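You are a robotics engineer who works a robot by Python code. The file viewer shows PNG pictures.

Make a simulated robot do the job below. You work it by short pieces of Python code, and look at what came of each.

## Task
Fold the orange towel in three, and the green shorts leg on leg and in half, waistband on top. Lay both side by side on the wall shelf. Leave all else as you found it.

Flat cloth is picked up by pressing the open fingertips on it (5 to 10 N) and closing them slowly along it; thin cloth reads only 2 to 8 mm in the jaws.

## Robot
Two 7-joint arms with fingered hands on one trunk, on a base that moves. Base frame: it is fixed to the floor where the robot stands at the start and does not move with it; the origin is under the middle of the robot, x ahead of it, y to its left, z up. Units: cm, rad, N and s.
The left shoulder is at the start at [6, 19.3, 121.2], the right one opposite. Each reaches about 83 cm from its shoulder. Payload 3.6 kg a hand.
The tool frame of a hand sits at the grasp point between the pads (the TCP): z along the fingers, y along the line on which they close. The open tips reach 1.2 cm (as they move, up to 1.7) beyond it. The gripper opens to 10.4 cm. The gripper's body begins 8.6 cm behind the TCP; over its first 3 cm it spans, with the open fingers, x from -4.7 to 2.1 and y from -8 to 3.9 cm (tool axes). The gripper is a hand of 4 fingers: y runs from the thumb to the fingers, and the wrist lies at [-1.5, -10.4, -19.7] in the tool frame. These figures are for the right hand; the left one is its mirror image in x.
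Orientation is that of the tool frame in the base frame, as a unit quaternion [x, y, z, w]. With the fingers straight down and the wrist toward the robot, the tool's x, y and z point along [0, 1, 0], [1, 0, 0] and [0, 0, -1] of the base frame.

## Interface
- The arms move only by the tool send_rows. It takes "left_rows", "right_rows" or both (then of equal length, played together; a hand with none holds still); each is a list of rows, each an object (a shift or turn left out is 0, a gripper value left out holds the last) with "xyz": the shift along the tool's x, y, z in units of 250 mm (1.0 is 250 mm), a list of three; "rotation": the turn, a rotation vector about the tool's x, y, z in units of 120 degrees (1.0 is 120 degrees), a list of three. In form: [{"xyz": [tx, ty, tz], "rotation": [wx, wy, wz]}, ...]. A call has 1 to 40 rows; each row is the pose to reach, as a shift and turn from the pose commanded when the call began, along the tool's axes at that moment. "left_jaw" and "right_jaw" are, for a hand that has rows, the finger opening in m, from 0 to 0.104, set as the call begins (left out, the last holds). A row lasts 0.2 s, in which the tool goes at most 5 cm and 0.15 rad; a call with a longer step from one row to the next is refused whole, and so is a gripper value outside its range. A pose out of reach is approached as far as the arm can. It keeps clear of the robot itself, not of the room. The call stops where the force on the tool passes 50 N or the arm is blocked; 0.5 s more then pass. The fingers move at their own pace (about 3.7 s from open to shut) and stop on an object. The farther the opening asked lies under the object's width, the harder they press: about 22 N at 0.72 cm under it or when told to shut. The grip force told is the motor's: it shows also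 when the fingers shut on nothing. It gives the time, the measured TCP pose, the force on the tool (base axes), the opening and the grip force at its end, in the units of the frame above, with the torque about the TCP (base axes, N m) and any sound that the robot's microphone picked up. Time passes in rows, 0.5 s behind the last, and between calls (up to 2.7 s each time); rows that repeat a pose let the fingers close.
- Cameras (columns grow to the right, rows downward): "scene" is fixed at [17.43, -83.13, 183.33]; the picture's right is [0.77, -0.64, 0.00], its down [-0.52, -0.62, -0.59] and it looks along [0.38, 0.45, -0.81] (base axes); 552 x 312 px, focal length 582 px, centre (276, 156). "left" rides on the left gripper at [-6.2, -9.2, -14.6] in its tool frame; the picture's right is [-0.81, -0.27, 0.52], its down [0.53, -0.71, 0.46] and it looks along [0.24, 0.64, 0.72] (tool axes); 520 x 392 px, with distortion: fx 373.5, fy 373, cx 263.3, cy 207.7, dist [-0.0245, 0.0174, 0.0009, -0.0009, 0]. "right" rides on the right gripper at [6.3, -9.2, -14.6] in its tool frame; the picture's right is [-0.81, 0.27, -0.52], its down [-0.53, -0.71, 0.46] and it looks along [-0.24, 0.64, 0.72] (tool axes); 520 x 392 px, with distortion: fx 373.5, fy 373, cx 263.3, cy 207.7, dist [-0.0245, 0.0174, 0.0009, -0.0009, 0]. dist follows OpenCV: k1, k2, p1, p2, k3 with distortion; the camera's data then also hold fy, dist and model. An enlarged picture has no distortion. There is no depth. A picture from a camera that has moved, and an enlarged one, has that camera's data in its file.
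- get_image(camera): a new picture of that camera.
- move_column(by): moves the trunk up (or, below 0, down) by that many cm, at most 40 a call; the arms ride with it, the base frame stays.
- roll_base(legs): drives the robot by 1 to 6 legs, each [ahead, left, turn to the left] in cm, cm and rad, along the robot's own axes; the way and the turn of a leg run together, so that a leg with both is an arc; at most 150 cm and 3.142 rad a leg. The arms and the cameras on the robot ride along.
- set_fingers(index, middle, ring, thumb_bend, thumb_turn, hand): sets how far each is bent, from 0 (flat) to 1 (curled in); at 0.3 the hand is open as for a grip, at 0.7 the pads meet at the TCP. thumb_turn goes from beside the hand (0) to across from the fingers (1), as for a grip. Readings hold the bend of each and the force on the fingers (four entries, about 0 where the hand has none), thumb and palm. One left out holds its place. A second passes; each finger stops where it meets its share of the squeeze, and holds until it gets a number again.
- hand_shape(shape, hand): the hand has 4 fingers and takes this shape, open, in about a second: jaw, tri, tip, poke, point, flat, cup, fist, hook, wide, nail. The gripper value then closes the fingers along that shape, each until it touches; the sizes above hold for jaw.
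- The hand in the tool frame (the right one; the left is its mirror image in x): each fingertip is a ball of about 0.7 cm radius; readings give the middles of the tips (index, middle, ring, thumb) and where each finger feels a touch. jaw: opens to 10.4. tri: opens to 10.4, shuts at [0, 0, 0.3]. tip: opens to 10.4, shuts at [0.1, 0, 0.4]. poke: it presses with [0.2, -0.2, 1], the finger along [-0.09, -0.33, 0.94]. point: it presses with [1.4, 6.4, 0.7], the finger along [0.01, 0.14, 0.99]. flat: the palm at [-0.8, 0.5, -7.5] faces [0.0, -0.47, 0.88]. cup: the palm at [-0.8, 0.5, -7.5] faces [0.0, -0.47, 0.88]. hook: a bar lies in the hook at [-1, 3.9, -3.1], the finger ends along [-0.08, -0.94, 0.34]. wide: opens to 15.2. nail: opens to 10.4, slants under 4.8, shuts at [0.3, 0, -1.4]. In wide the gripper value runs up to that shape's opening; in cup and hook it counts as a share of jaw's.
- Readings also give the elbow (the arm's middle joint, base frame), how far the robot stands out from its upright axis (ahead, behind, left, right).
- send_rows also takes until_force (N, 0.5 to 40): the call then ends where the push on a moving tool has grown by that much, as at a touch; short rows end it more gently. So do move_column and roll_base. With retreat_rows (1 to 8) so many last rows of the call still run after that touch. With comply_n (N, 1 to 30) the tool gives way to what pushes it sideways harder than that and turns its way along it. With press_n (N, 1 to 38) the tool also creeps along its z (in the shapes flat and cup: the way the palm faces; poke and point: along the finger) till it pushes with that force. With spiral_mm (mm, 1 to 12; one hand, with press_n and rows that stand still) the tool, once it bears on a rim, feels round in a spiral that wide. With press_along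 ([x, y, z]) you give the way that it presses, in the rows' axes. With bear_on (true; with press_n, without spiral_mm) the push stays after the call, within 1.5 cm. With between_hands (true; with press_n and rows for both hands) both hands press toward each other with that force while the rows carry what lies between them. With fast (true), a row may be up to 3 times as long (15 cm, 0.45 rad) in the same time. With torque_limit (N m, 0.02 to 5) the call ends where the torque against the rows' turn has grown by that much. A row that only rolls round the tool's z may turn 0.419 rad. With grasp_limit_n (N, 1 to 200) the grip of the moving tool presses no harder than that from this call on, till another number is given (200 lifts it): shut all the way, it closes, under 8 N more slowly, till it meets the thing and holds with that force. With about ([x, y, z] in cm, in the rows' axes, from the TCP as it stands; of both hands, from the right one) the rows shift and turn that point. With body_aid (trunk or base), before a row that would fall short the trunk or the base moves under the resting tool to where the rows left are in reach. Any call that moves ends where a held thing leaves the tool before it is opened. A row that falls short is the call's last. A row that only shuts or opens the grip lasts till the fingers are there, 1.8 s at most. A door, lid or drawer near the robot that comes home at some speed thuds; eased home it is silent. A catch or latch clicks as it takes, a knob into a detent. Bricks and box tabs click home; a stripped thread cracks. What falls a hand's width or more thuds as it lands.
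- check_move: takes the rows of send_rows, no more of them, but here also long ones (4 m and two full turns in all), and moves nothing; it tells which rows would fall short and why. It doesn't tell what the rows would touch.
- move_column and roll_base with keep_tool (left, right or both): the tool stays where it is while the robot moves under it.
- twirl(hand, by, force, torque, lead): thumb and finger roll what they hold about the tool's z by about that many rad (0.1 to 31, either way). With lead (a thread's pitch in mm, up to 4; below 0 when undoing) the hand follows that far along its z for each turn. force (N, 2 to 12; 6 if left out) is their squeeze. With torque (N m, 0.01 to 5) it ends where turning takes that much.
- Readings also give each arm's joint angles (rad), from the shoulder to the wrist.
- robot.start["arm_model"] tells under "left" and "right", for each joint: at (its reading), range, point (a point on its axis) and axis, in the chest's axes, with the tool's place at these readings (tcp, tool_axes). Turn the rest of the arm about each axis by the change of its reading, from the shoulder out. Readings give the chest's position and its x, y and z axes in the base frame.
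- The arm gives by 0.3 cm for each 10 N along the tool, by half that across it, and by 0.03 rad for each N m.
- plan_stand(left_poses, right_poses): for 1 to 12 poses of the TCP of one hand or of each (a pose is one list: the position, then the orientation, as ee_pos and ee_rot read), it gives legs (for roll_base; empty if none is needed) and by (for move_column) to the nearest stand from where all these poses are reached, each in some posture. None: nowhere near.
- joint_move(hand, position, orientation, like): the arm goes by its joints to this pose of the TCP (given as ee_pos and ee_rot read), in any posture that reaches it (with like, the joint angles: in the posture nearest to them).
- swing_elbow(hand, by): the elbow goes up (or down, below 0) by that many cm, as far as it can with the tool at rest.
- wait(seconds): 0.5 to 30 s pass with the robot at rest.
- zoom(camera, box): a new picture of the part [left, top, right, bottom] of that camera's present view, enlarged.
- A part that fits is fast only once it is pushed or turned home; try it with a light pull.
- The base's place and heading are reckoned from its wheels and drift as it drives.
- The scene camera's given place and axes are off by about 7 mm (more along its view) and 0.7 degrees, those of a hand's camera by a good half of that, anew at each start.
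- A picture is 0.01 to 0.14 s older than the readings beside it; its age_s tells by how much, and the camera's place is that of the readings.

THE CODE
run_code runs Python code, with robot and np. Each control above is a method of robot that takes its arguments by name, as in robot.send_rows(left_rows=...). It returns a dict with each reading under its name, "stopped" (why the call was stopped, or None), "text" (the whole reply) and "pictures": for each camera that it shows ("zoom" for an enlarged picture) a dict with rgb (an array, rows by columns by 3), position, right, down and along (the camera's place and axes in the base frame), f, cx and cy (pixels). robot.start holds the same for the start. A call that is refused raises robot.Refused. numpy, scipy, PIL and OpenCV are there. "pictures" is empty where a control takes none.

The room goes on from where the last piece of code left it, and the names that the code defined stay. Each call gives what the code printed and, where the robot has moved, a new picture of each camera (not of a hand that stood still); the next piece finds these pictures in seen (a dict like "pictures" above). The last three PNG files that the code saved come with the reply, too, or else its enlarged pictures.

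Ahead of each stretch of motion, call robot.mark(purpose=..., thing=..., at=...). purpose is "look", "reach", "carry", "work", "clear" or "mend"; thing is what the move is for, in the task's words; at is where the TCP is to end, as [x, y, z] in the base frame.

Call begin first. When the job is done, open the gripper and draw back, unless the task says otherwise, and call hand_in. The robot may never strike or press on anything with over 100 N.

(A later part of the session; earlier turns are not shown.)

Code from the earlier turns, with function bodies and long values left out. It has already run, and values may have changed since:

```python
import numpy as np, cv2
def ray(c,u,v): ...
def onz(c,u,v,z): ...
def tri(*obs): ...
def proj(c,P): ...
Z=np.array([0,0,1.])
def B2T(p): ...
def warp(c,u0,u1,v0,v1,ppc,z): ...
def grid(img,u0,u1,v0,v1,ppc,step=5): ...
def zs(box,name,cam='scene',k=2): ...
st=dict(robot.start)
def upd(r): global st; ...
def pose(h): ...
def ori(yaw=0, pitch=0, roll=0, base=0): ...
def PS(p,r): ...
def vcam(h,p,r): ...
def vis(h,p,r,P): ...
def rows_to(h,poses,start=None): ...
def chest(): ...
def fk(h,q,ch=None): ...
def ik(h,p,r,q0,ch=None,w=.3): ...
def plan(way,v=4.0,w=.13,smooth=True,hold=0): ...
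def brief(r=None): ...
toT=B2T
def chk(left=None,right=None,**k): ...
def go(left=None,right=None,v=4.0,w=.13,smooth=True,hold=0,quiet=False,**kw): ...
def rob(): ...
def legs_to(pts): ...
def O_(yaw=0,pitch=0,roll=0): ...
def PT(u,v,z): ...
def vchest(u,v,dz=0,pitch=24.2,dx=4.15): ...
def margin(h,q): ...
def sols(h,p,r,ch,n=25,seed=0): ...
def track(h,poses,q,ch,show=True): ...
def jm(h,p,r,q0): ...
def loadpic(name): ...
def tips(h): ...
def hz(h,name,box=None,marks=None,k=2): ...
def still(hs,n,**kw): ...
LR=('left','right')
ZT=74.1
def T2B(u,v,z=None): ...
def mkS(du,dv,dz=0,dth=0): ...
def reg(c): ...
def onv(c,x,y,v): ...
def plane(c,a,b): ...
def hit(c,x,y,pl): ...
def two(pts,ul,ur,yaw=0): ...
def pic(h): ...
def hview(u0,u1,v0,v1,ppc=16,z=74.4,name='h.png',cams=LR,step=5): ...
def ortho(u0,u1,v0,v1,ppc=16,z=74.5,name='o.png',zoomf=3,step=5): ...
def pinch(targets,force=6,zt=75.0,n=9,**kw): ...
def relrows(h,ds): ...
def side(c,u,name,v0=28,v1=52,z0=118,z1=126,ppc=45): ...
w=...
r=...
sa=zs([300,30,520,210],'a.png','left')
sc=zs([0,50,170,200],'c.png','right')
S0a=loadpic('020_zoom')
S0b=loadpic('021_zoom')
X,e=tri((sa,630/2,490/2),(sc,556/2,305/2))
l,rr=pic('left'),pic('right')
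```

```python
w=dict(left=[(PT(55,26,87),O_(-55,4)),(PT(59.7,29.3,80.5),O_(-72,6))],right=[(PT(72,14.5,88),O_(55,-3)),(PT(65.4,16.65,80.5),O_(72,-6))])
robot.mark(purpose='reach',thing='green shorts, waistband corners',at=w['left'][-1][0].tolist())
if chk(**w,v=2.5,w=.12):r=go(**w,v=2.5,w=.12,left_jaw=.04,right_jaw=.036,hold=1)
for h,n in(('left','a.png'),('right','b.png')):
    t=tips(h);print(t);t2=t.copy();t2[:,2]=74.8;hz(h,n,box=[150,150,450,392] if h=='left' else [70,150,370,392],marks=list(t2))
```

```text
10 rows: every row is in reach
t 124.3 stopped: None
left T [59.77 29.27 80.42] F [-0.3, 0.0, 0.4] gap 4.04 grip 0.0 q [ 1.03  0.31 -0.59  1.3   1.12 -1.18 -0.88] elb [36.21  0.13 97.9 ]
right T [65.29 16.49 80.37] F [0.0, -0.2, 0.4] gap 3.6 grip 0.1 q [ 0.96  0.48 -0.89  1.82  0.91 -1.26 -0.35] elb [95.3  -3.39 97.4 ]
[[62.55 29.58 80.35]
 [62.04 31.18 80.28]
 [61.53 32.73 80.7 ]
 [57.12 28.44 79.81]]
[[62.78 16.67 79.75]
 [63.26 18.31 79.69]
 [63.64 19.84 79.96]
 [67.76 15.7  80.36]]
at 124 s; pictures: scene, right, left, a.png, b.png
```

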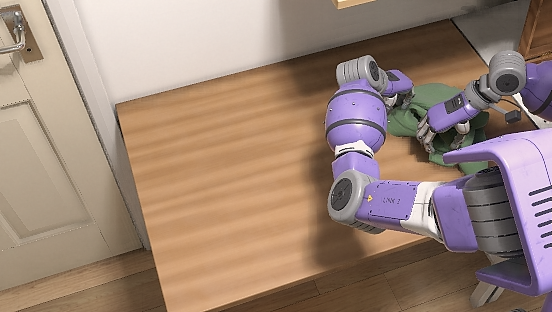

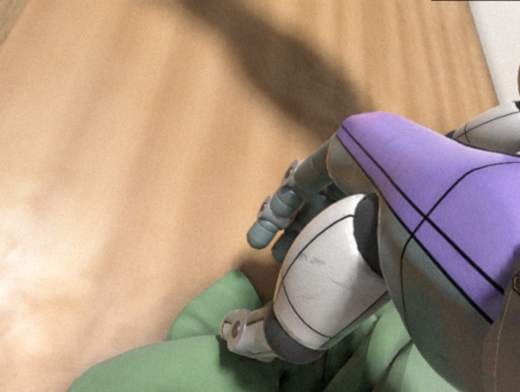

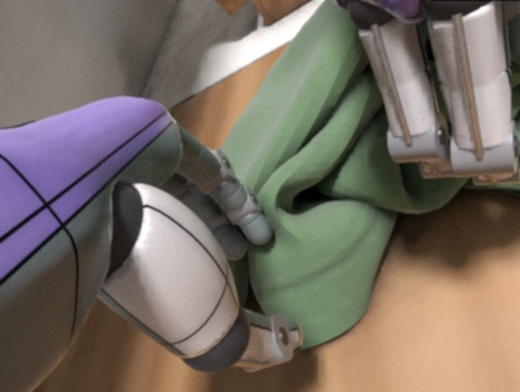

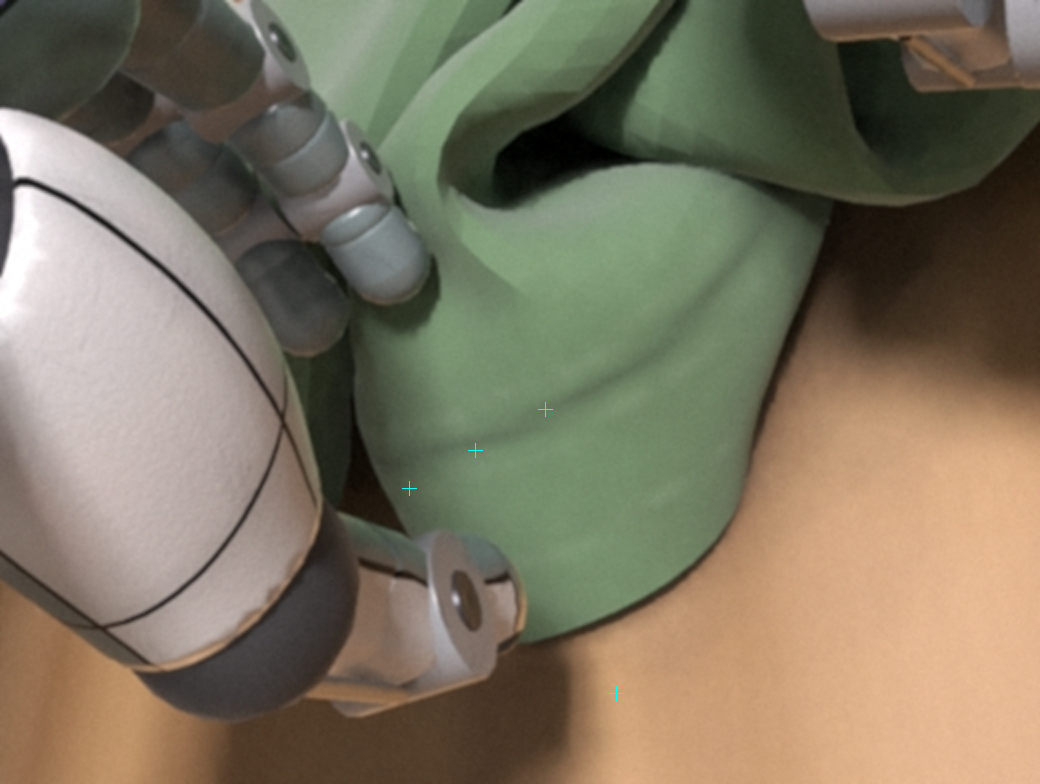

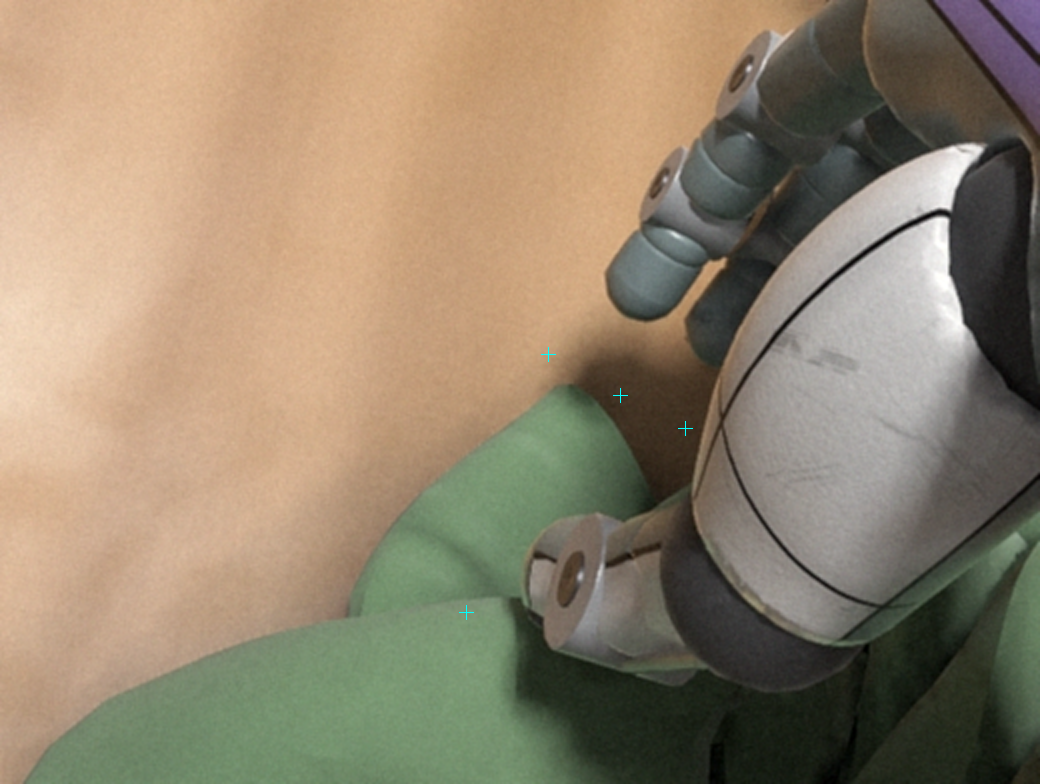

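```python
robot.mark(purpose='reach',thing='green shorts, waistband corners',at=PT(59.9,29.3,75.6).tolist())
r=go(left=[(PT(59.9,29.3,76.4),O_(-72,6))],right=[(PT(64.95,16.7,76.4),O_(72,-6))],v=1.0,right_jaw=.029,until_force=5)
r=still(LR,7,press_n=6);brief(r)
for h in LR:print(tips(h),st[h+'_moment'])
hz('left','a.png',box=[150,150,450,392]);hz('right','b.png',box=[70,150,370,392]);
```

```text
t 126.4 stopped: None
left T [59.79 29.3  76.4 ] F [-0.2, -0.2, 0.9] gap 4.04 grip 0.0 q [ 1.02  0.27 -0.6   1.17  1.14 -1.11 -1.  ] elb [3.742e+01 4.000e-02 9.740e+01]
right T [65.01 16.75 76.35] F [-0.3, -0.1, 0.8] gap 2.88 grip 0.1 q [ 0.92  0.46 -0.91  1.72  0.87 -1.17 -0.41] elb [94.44 -4.24 96.4 ]
t 128.3 stopped: None
left T [59.93 29.35 75.57] F [-0.9, -0.1, 2.0] gap 4.0 grip 0.2 q [ 1.02  0.26 -0.6   1.13  1.14 -1.09 -1.02] elb [ 3.777e+01 -4.000e-02  9.730e+01]
right T [65.08 16.7  75.41] F [-0.1, 0.1, 2.3] gap 2.96 grip 0.0 q [ 0.9   0.45 -0.92  1.7   0.87 -1.15 -0.42] elb [94.32 -4.5  96.2 ]
[[62.76 29.51 75.47]
 [62.22 31.24 75.42]
 [61.75 32.78 75.89]
 [57.27 28.54 74.97]] [0.02, -0.14, 0.02]
[[62.94 16.69 74.84]
 [63.3  18.49 74.77]
 [63.85 19.87 75.22]
 [67.29 15.95 75.3 ]] [0.02, 0.0, -0.02]
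at 128 s; pictures: scene, right, left, a.png, b.png
```

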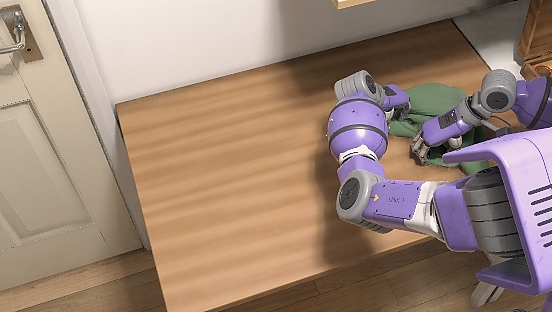

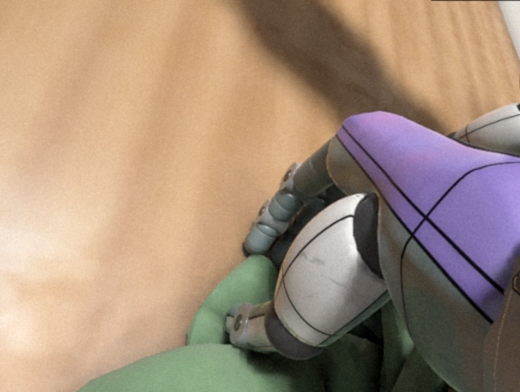

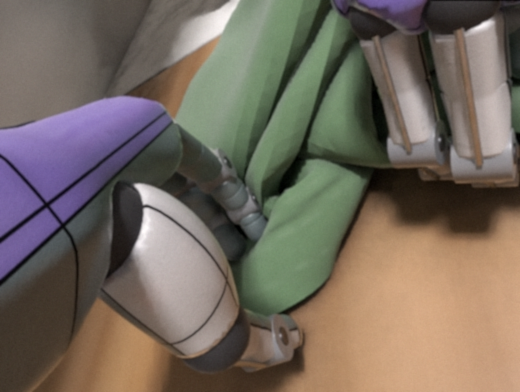

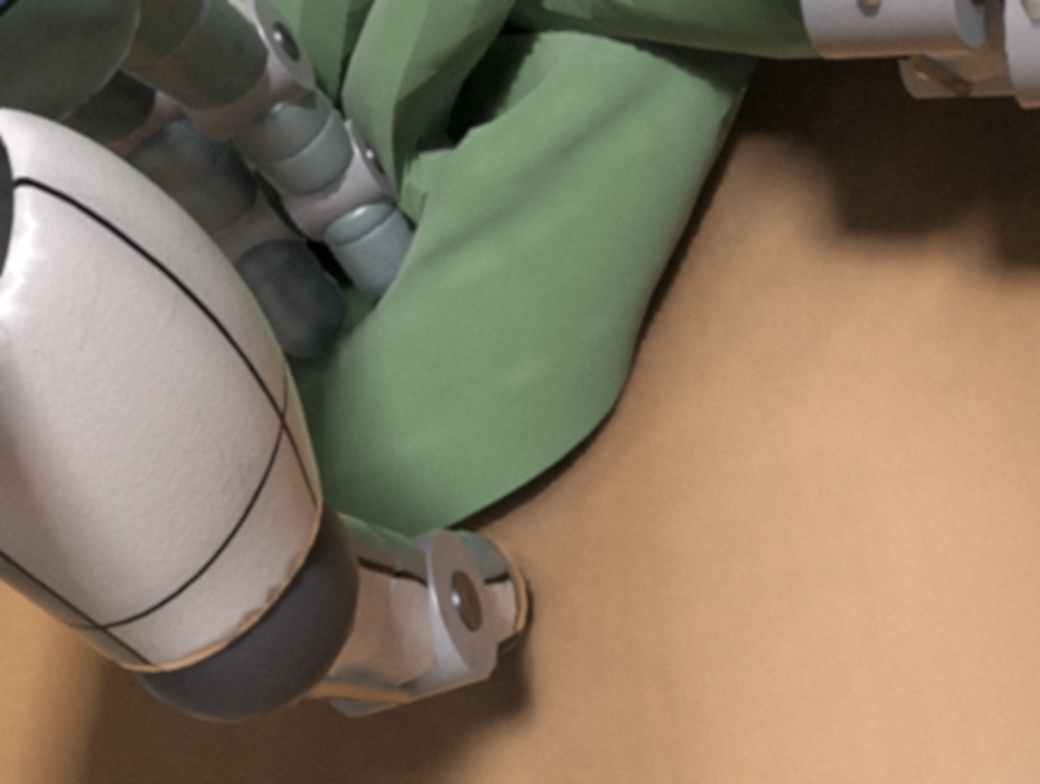

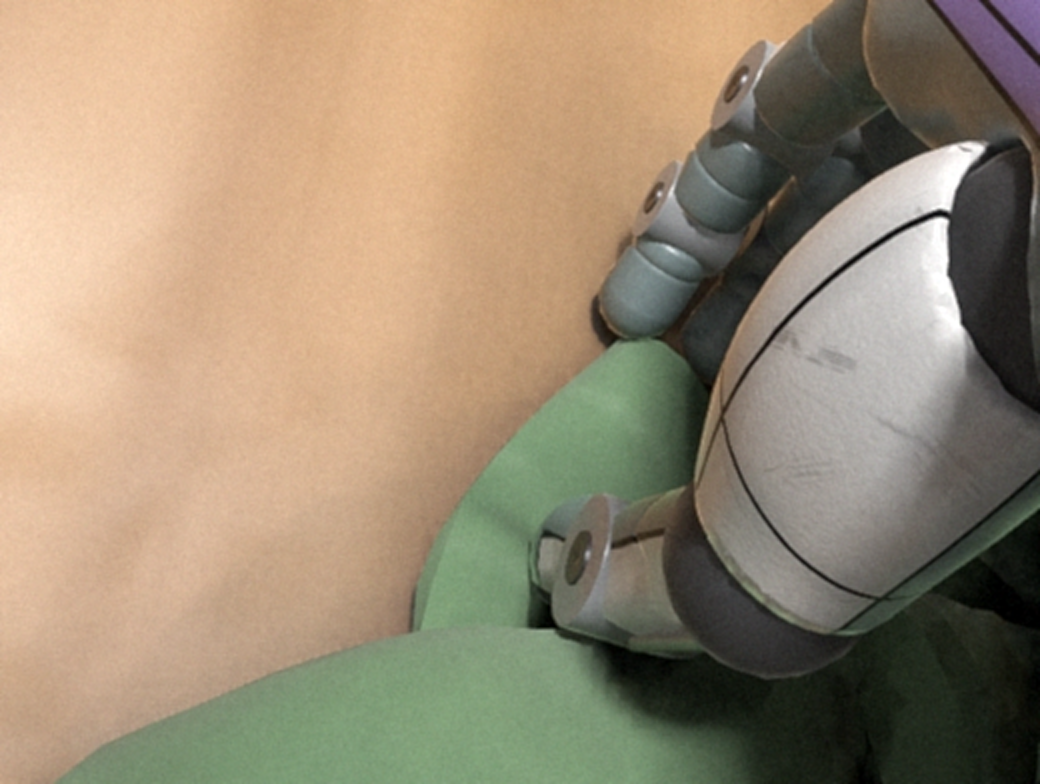

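```python
r=still(LR,2,press_n=6)
r=still(LR,10,press_n=6,left_jaw=0,right_jaw=0);brief(r)
robot.mark(purpose='work',thing='green shorts: lift and spread them by the waistband',at=PT(53,29,86).tolist())
w=dict(left=[(PT(59,29.3,79),O_(-70,8)),(PT(54,29.5,86),O_(-60,15))],right=[(PT(64.5,16,79),O_(70,0)),(PT(61,11,86),O_(65,10))])
if chk(**w,v=1.5):r=go(**w,v=1.5,hold=1,until_force=6)
zs([330,50,520,200],'a.png');
```

```text
t 133.2 stopped: None
left T [60.04 29.39 75.57] F [0.9, -0.6, 6.2] gap 0.0 grip 21.2 q [ 1.02  0.26 -0.6   1.13  1.14 -1.09 -1.03] elb [37.92  0.12 97.3 ]
right T [65.12 16.78 75.39] F [-0.2, 1.4, 5.9] gap 0.0 grip 22.1 q [ 0.9   0.45 -0.92  1.7   0.86 -1.14 -0.43] elb [94.36 -4.59 96.2 ]
9 rows: every row is in reach
t 139.0 stopped: None
left T [53.88 29.45 85.69] F [0.4, 0.1, -0.9] gap 0.0 grip 22.0 q [ 0.89  0.47 -0.41  1.57  1.18 -1.11 -0.73] elb [31.12 -3.99 97.2 ]
right T [61.02 10.97 85.7 ] F [0.1, 0.1, -0.1] gap 0.0 grip 22.1 q [ 0.73  0.53 -0.8   2.19  0.72 -1.13 -0.11] elb [96.82 -9.22 95.1 ]
at 139 s; pictures: scene, right, left, a.png
```

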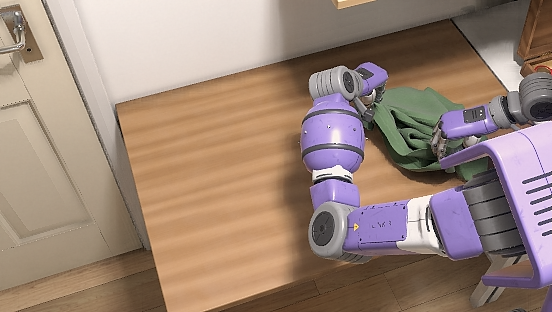

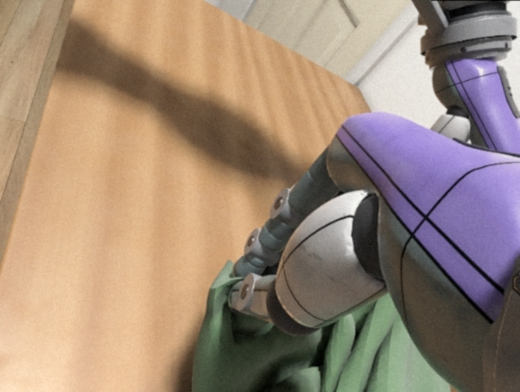

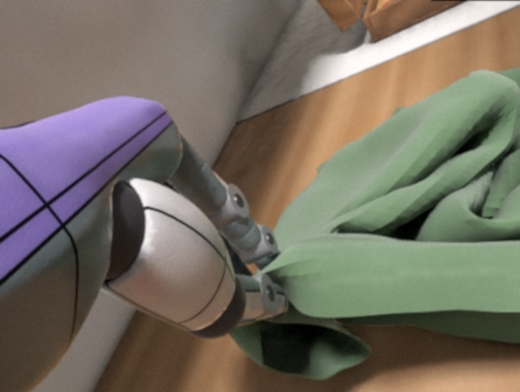

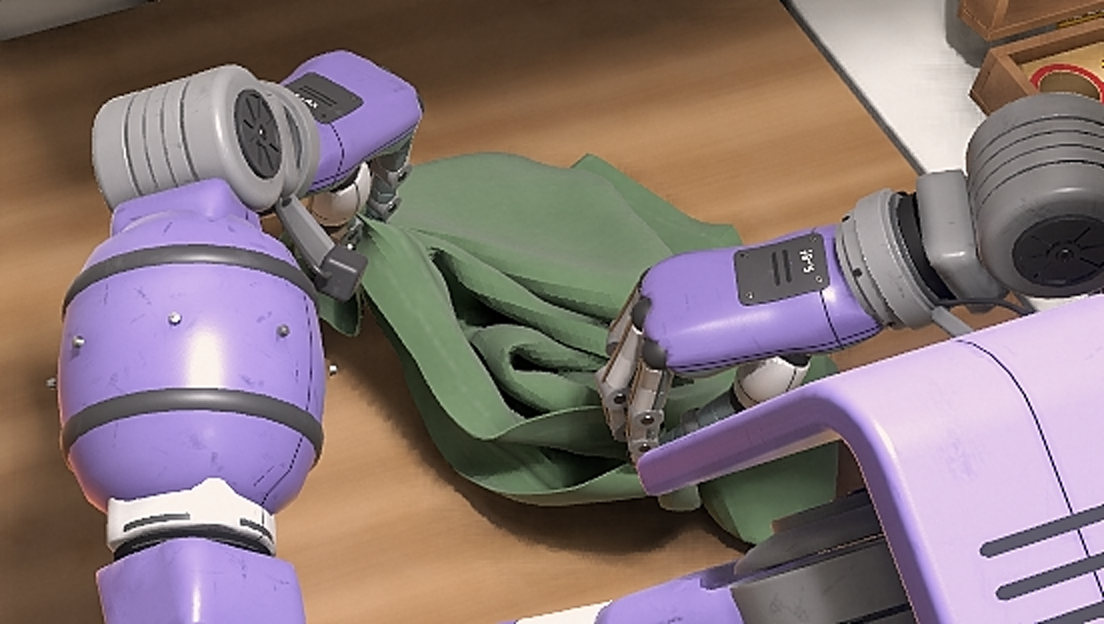

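```python
w=dict(left=[(PT(42,29,93),O_(-55,25)),(PT(30,29,103),O_(-48,35)),(PT(25,30,122),O_(-45,42))],
       right=[(PT(53,8,93),O_(60,20)),(PT(45,10,103),O_(55,30)),(PT(42,12,122),O_(55,42))])
ok=chk(**w,v=2.5)
for h in LR:
    pl=plan(w,2.5)[h];q=np.array(st[h+'_joint angles']);track(h,pl[::4]+pl[-1:],q,chest())
robot.mark(purpose='work',thing='green shorts: lift and spread them by the waistband',at=w['left'][-1][0].tolist())
if ok:r=go(**w,v=2.5,hold=2)
zs([180,0,480,250],'a.png');
```

```text
20 rows: every row is in reach
   [51.71 29.34 86.87] e0.0 [ 0.87  0.52 -0.36  1.59  1.24 -1.11 -0.76] m0.90 elb [30. -5. 97.]
   [43.34 29.03 92.06] e0.0 [ 0.78  0.65 -0.13  1.63  1.46 -1.15 -0.86] m0.85 elb [26. -8. 99.]
   [34.84 28.87 97.88] e0.0 [ 0.75  0.74  0.1   1.58  1.65 -1.23 -0.94] m0.78 elb [ 23.  -9. 101.]
   [ 29.07  29.12 104.93] e0.0 [ 0.81  0.82  0.22  1.5   1.76 -1.29 -0.92] m0.72 elb [ 21.  -9. 103.]
   [ 25.98  29.6  113.99] e0.0 [ 1.01  0.91  0.21  1.42  1.81 -1.36 -0.83] m0.65 elb [ 19.  -6. 107.]
   [ 25.  30. 122.] e0.0 [ 1.25  0.95  0.13  1.34  1.81 -1.41 -0.73] m0.60 elb [ 19.  -4. 111.]
   [59.44 10.38 86.88] e0.0 [ 0.72  0.5  -0.81  2.23  0.66 -1.14 -0.06] m0.29 elb [96. -9. 95.]
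   [53.81  8.3  92.06] e0.0 [ 0.68  0.33 -0.86  2.34  0.44 -1.23  0.08] m0.17 elb [ 91. -10.  92.]
   [48.29  8.49 97.88] e0.0 [ 0.73  0.11 -0.92  2.34  0.26 -1.32  0.16] m0.17 elb [84. -8. 92.]
   [ 44.44  10.3  104.93] e0.0 [ 0.85 -0.07 -0.91  2.3   0.19 -1.4   0.21] m0.21 elb [78. -5. 94.]
   [ 42.61  11.41 113.99] e0.0 [ 1.02 -0.24 -0.83  2.27  0.21 -1.5   0.24] m0.17 elb [73. -1. 98.]
   [ 42.  12. 122.] e0.0 [ 1.2  -0.37 -0.72  2.23  0.25 -1.59  0.25] m0.04 elb [ 70.   2. 102.]
t 144.0 stopped: None
left T [ 25.09  29.98 122.03] F [1.4, -1.6, -1.0] gap 0.0 grip 22.3 q [ 1.25  0.98  0.08  1.34  1.84 -1.38 -0.73] elb [ 18.11  -4.54 111.8 ]
right T [ 42.01  11.92 122.02] F [-1.3, 2.2, -0.5] gap 0.0 grip 22.1 q [ 1.63  0.01 -0.98  2.23  0.46 -1.37  0.81] elb [ 80.78  10.22 111.49]
at 144 s; pictures: scene, right, left, a.png
```

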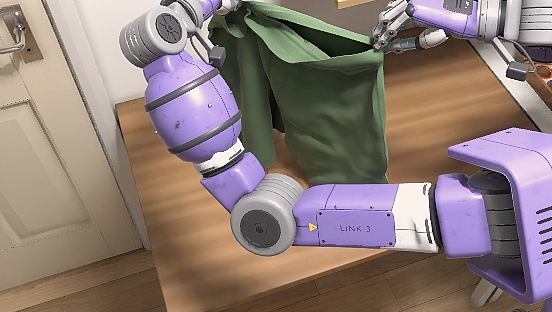

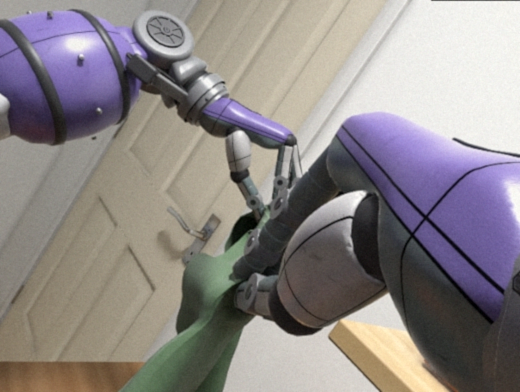

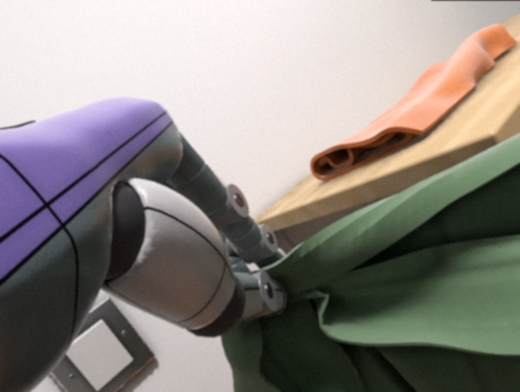

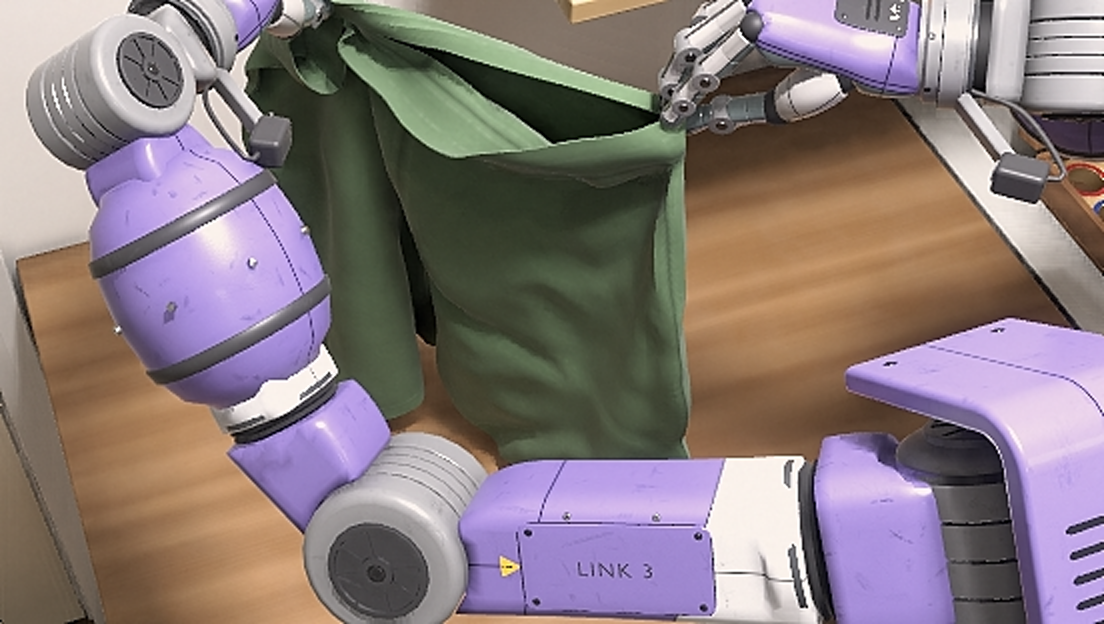

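```python
c=reg(robot.zoom(camera='scene',box=[180,0,480,250])['pictures']['zoom'])
a,b=pose('left')[0],pose('right')[0];n=np.cross(b-a,Z);n/=np.linalg.norm(n)
for nm,(x,y) in dict(hemfar=(420,410),crotch=(405,225),nearleg=(500,455),nearout=(688,455),waistR=(685,135),sag=(455,157),loop=(250,70),loop2=(335,95)).items():
    print(nm,toT(hit(c,x/2,y/2,(a,n))),toT(onz(c,x/2,y/2,74.5)))
zs([200,0,400,115],'a.png');zs([220,90,400,200],'b.png');zs([200,220,520,392],'c.png','left');
```

```text
hemfar [29.83 24.92 79.19] [30.96 28.06 74.5 ]
crotch [ 28.94  25.87 102.38] [37.25 50.21 74.5 ]
nearleg [35.21 19.18 77.48] [36.07 20.98 74.5 ]
nearout [45.99  7.67 88.34] [51.99 15.32 74.5 ]
waistR [ 42.36  11.55 120.28] [69.62 52.46 74.5 ]
sag [ 31.67  22.96 111.3 ] [45.39 57.58 74.5 ]
loop [ 20.38  35.01 112.51] [28.74 77.85 74.5 ]
loop2 [ 25.19  29.87 113.07] [36.38 70.86 74.5 ]
at 148 s; pictures: a.png, b.png, c.png
```

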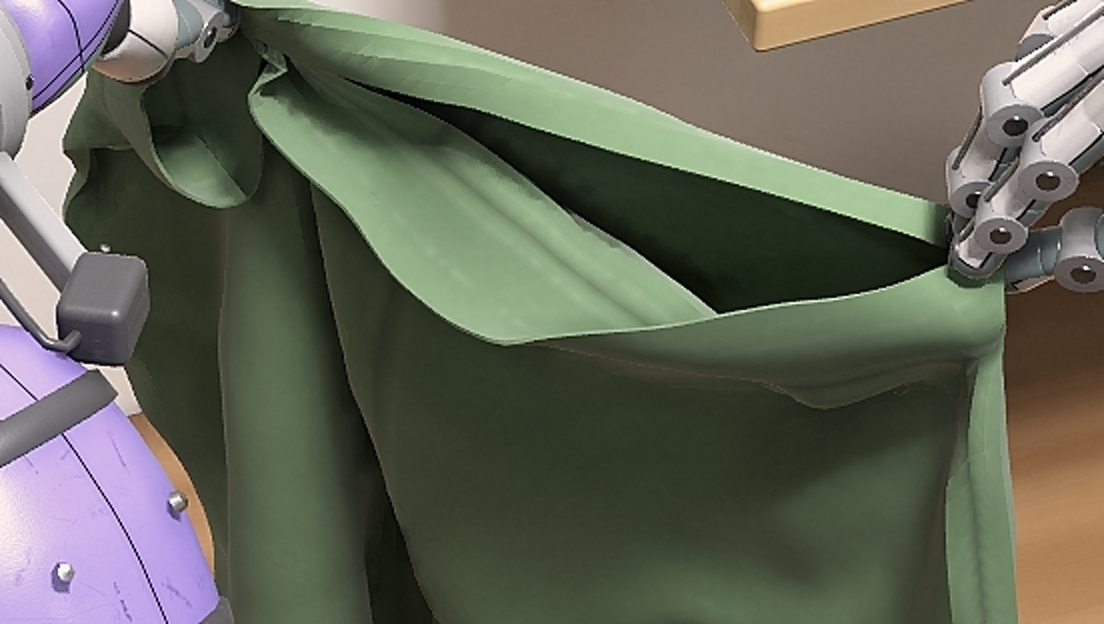

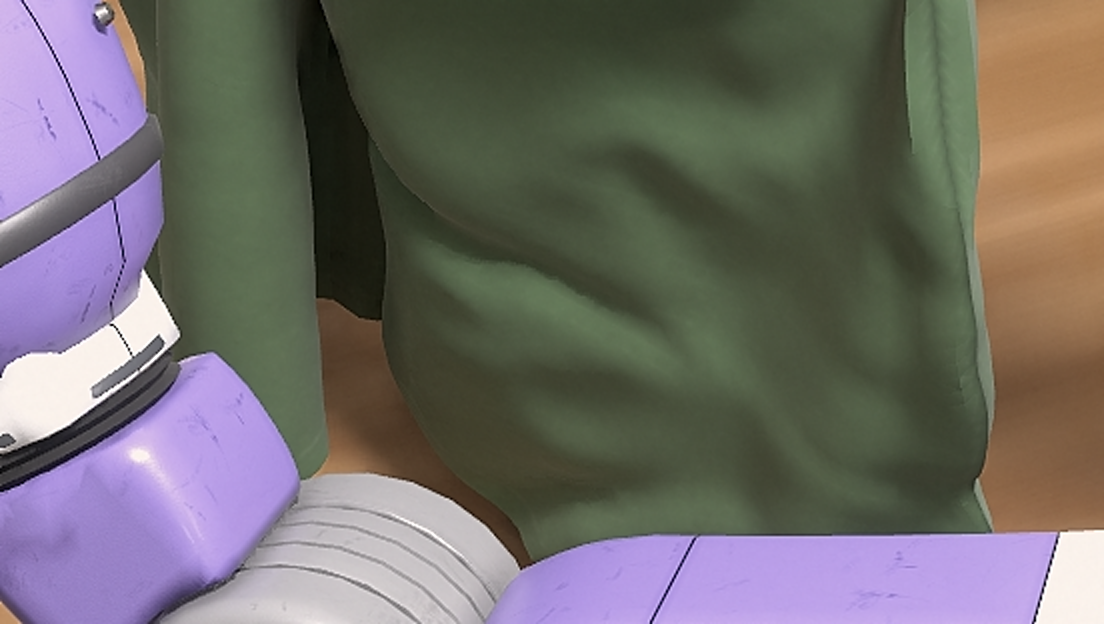

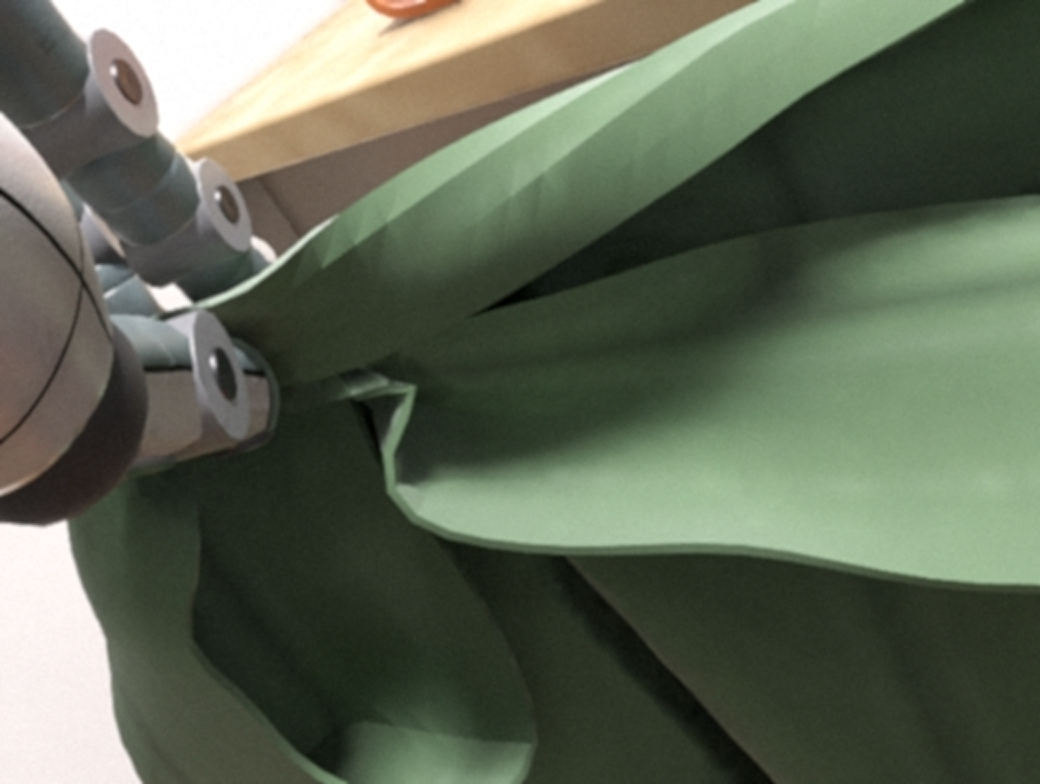

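```python
w=dict(left=[(PT(23,30,123),O_(-45,42)),(PT(30,30,112),O_(-50,42)),(PT(37,29.5,100.5),O_(-55,38)),(PT(54,29.3,89),O_(-60,30)),(PT(72,29.3,77.5),O_(-65,18))],
       right=[(PT(31,6.5,123),O_(68,42)),(PT(36,5.8,112),O_(72,40)),(PT(41,5,100.5),O_(75,36)),(PT(55,4.5,89),O_(78,30)),(PT(72,4.5,77.5),O_(80,25))])
ok=chk(**w,v=2.5)
robot.mark(purpose='work',thing='green shorts: lay them out flat',at=w['left'][-1][0].tolist())
if ok:r=go(**w,v=2.5,hold=1)
ortho(15,90,-8,55,12,name='a.png',zoomf=2.5);
```

```text
33 rows: every row is in reach
t 158.2 stopped: None
left T [72.06 29.74 77.57] F [-0.7, -0.5, 0.1] gap 0.0 grip 22.2 q [ 0.97  0.1  -0.65  1.17  1.07 -0.81 -0.86] elb [42.83 -1.05 95.7 ]
right T [72.05  4.47 77.54] F [0.2, 0.8, 0.5] gap 0.0 grip 21.9 q [ 1.23  1.11 -1.78  1.97 -0.29  0.24  0.96] elb [109.41  -8.09 109.3 ]
at 158 s; pictures: scene, right, left, a.png
```

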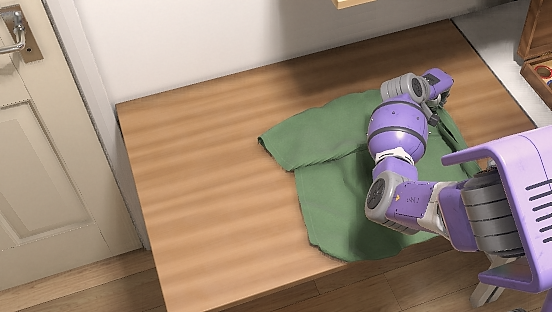

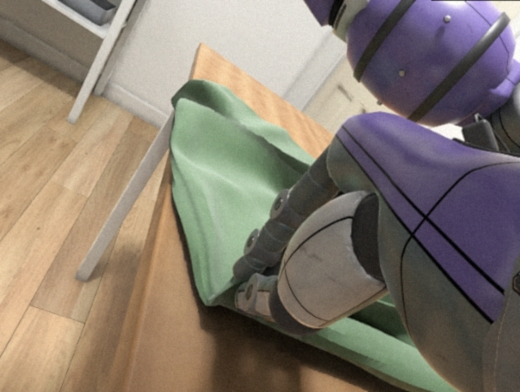

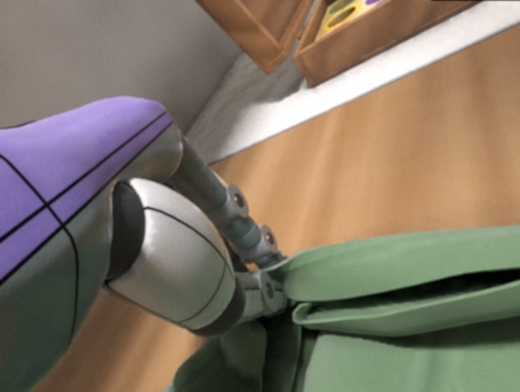

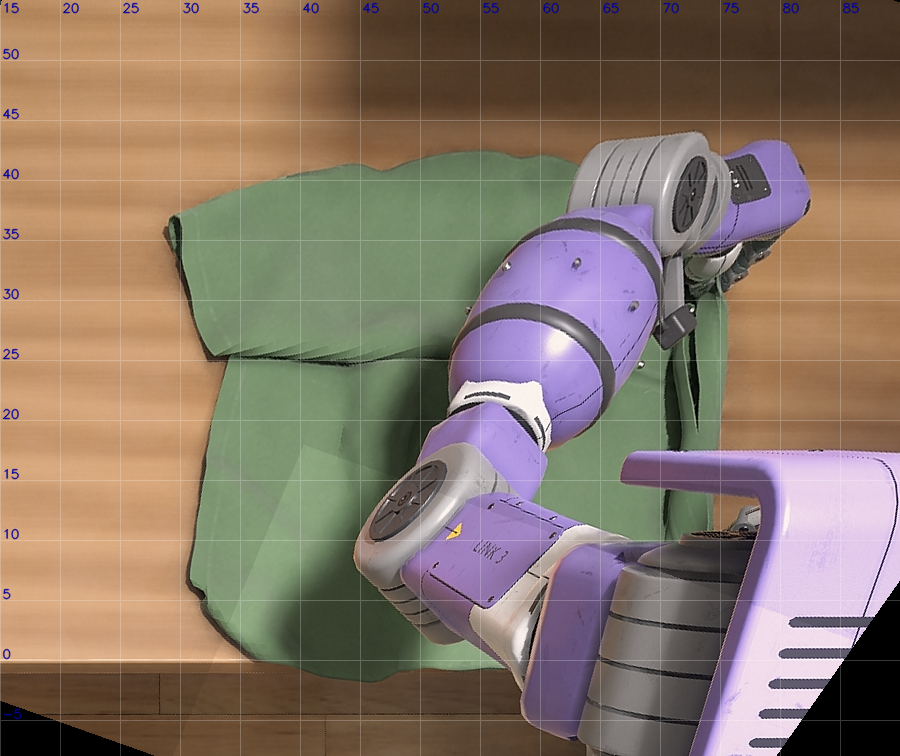

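```python
robot.mark(purpose='clear',thing='green shorts',at=PT(72,29.5,77.5).tolist())
r=still(['left'],5,left_jaw=.035)
w=dict(left=[(PT(71.5,29,83),O_(-62,12)),(PT(62,27,91),O_(-50,0))])
if chk(**w,v=2):r=go(**w,v=2,hold=1)
lw1=pic('left');zs([260,60,520,330],'a.png','left');
```

```text
10 rows: every row is in reach
t 162.6 stopped: None
left T [62.05 27.01 91.02] F [0.0, -0.2, -0.1] gap 3.52 grip 0.1 q [ 1.1   0.34 -0.66  1.75  0.77 -1.41 -0.07] elb [35.59  1.51 99.3 ]
right T [72.04  4.47 77.53] F [-0.1, 0.2, 0.4] gap 0.0 grip 21.9 q [ 1.23  1.11 -1.78  1.97 -0.29  0.24  0.95] elb [109.41  -8.09 109.4 ]
at 163 s; pictures: scene, left, a.png
```

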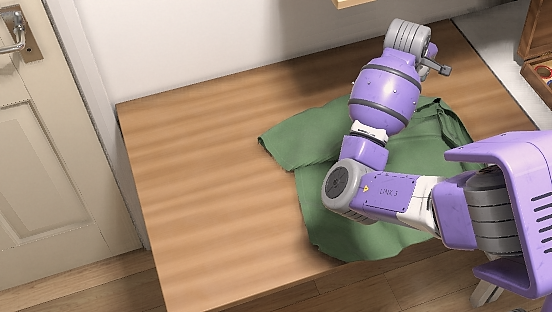

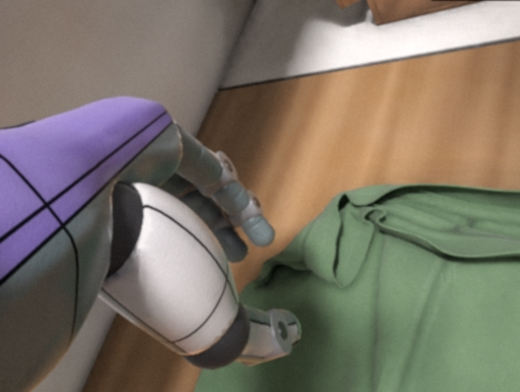

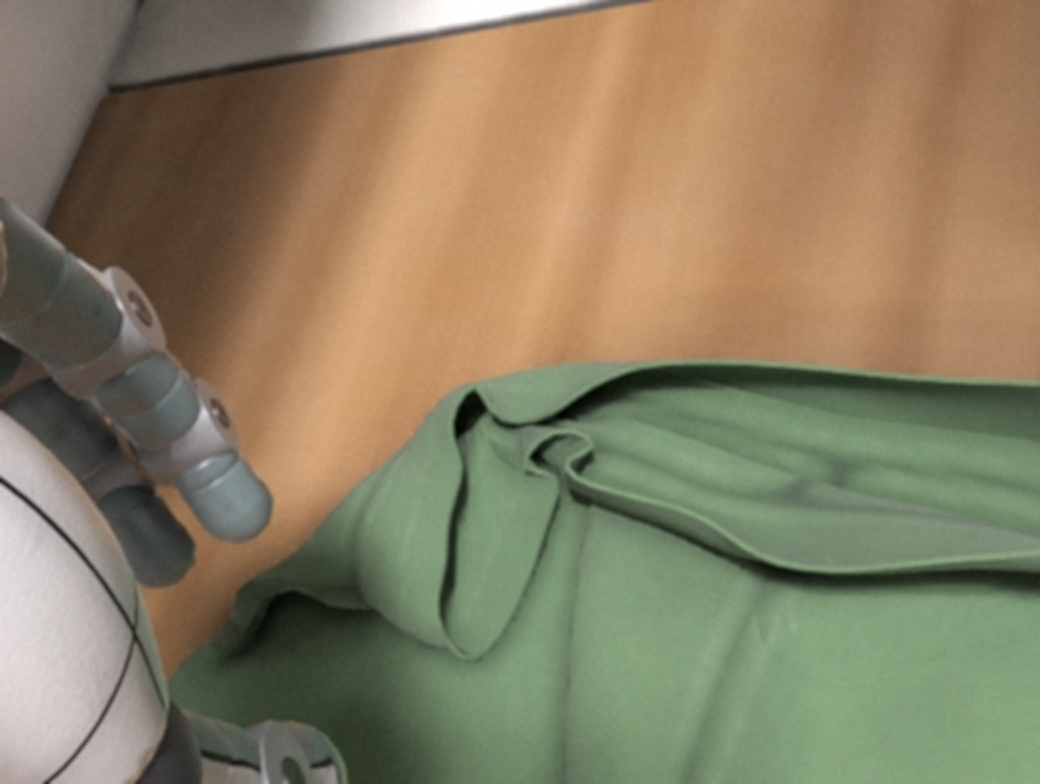

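```python
sa=zs([310,170,450,300],'a.png','left');sb=reg(zs([392,88,484,140],'b.png'));
hview(50,85,10,50,16,z=76,name='c.png',cams=('left',))
```

```text
at 163 s; pictures: a.png, b.png, c.png
```

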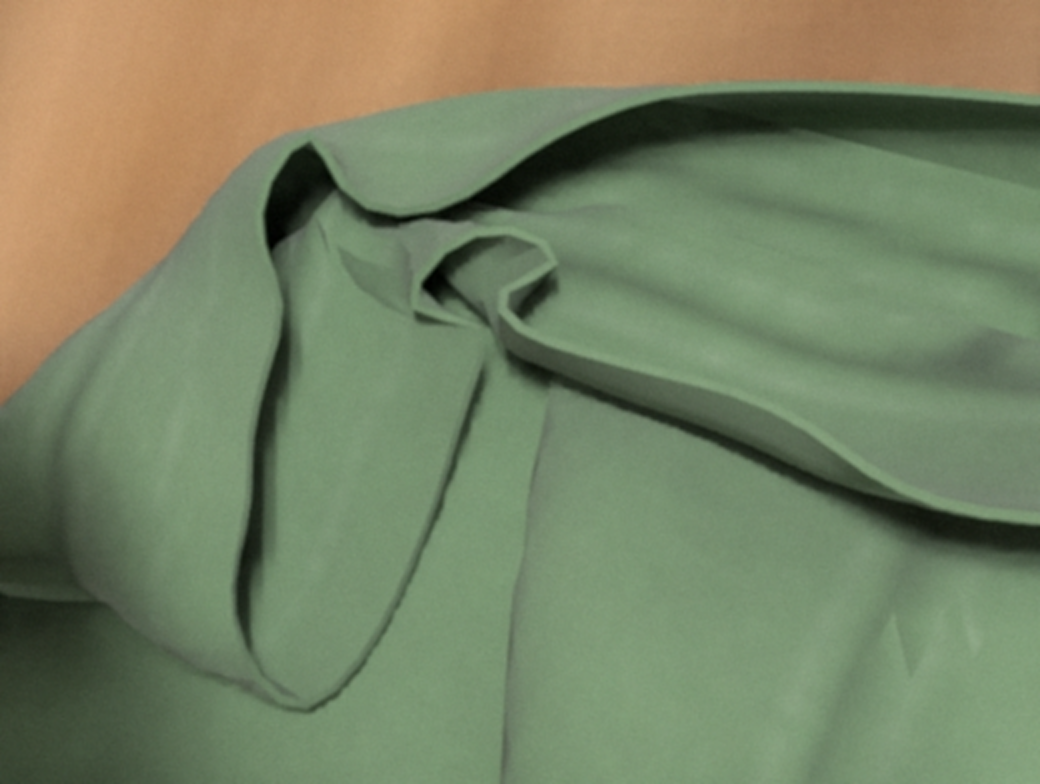

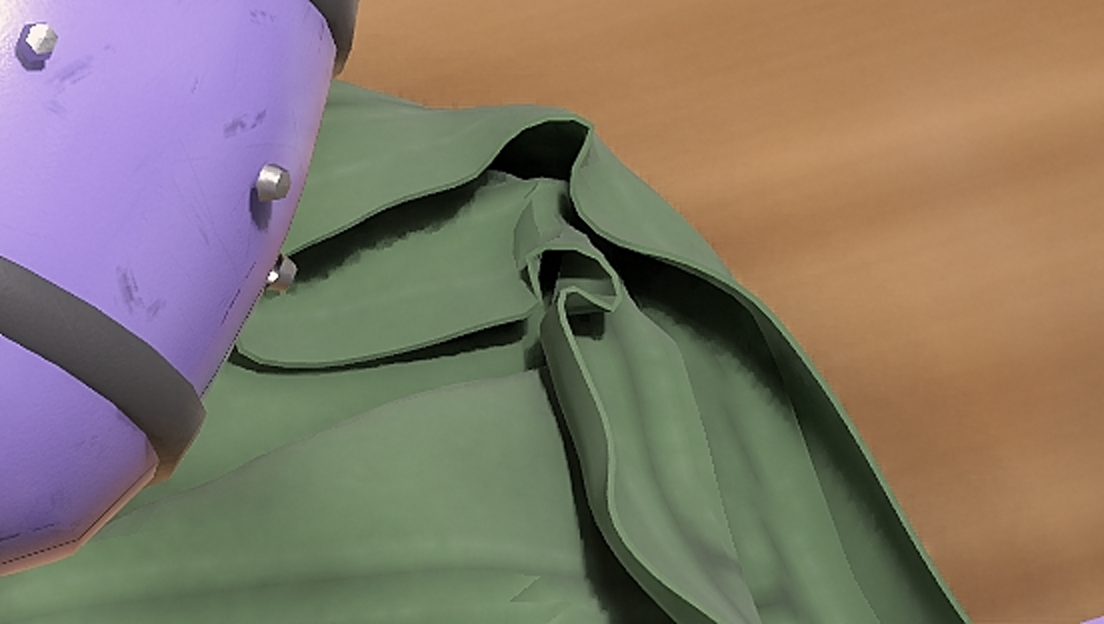

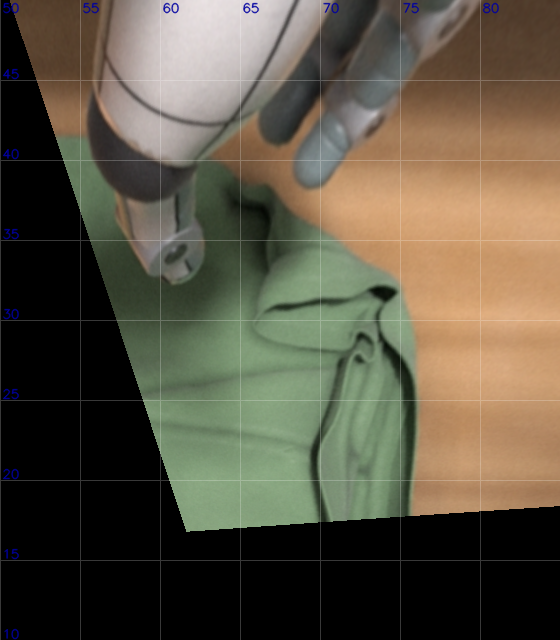

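```python
for nm,a,b in[('tip',(308,708),(232,350)),('bend',(310,143),(590,124)),('curl',(552,262),(618,295)),('lowerend',(486,345),(528,318))]:
    X,e=tri((sa,a[0]/2,a[1]/2),(sb,b[0]/2,b[1]/2));print(nm,toT(X),e)
for z in (76,77,78):print(z,[toT(onz(sa,x/2,y/2,z))[:2] for x,y in[(308,708),(240,620),(160,655),(75,580),(60,450),(0,595),(270,350)]])
```

```text
tip [65.85 29.54 75.7 ] [0.01, 0.01]
bend [73.08 29.87 79.4 ] [0.06, 0.06]
curl [71.93 26.35 78.5 ] [0.12, 0.12]
lowerend [71.53 28.01 76.2 ] [0.02, 0.02]
76 [array([65.77, 29.38]), array([66.85, 30.74]), array([66.11, 31.85]), array([67.02, 33.6 ]), array([69.09, 34.53]), array([66.57, 34.82]), array([71.16, 31.41])]
77 [array([65.55, 28.94]), array([66.6 , 30.25]), array([65.88, 31.32]), array([66.76, 33.01]), array([68.76, 33.92]), array([66.33, 34.2 ]), array([70.76, 30.9 ])]
78 [array([65.32, 28.5 ]), array([66.34, 29.76]), array([65.65, 30.8 ]), array([66.49, 32.43]), array([68.42, 33.3 ]), array([66.08, 33.57]), array([70.36, 30.39])]
at 163 s; pictures: none, as the robot has not moved
```

```python
robot.mark(purpose='reach',thing='green shorts, far waistband corner',at=PT(66.5,30.3,76.3).tolist())
w=dict(left=[(PT(66.3,30.1,81),O_(-38,5)),(PT(66.5,30.3,76.3),O_(-37,5))])
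if chk(**w,v=1.5):r=go(**w,v=1.5,hold=2,left_jaw=.032)
print(tips('left'));hz('left','a.png',box=[170,170,420,392]);
```

```text
11 rows: every row is in reach
t 165.5 stopped: None
left T [66.58 30.21 76.31] F [-0.2, 0.0, 0.0] gap 3.28 grip 0.0 q [ 0.94  0.16 -0.73  1.36  0.44 -0.92  0.02] elb [41.15 -1.99 95.2 ]
right T [72.04  4.48 77.54] F [0.0, 0.3, 0.4] gap 0.0 grip 21.7 q [ 1.23  1.11 -1.78  1.97 -0.29  0.24  0.95] elb [109.41  -8.09 109.4 ]
[[68.49 31.76 76.12]
 [67.09 32.76 76.14]
 [65.76 33.8  76.54]
 [65.1  28.26 75.91]]
at 166 s; pictures: scene, left, a.png
```

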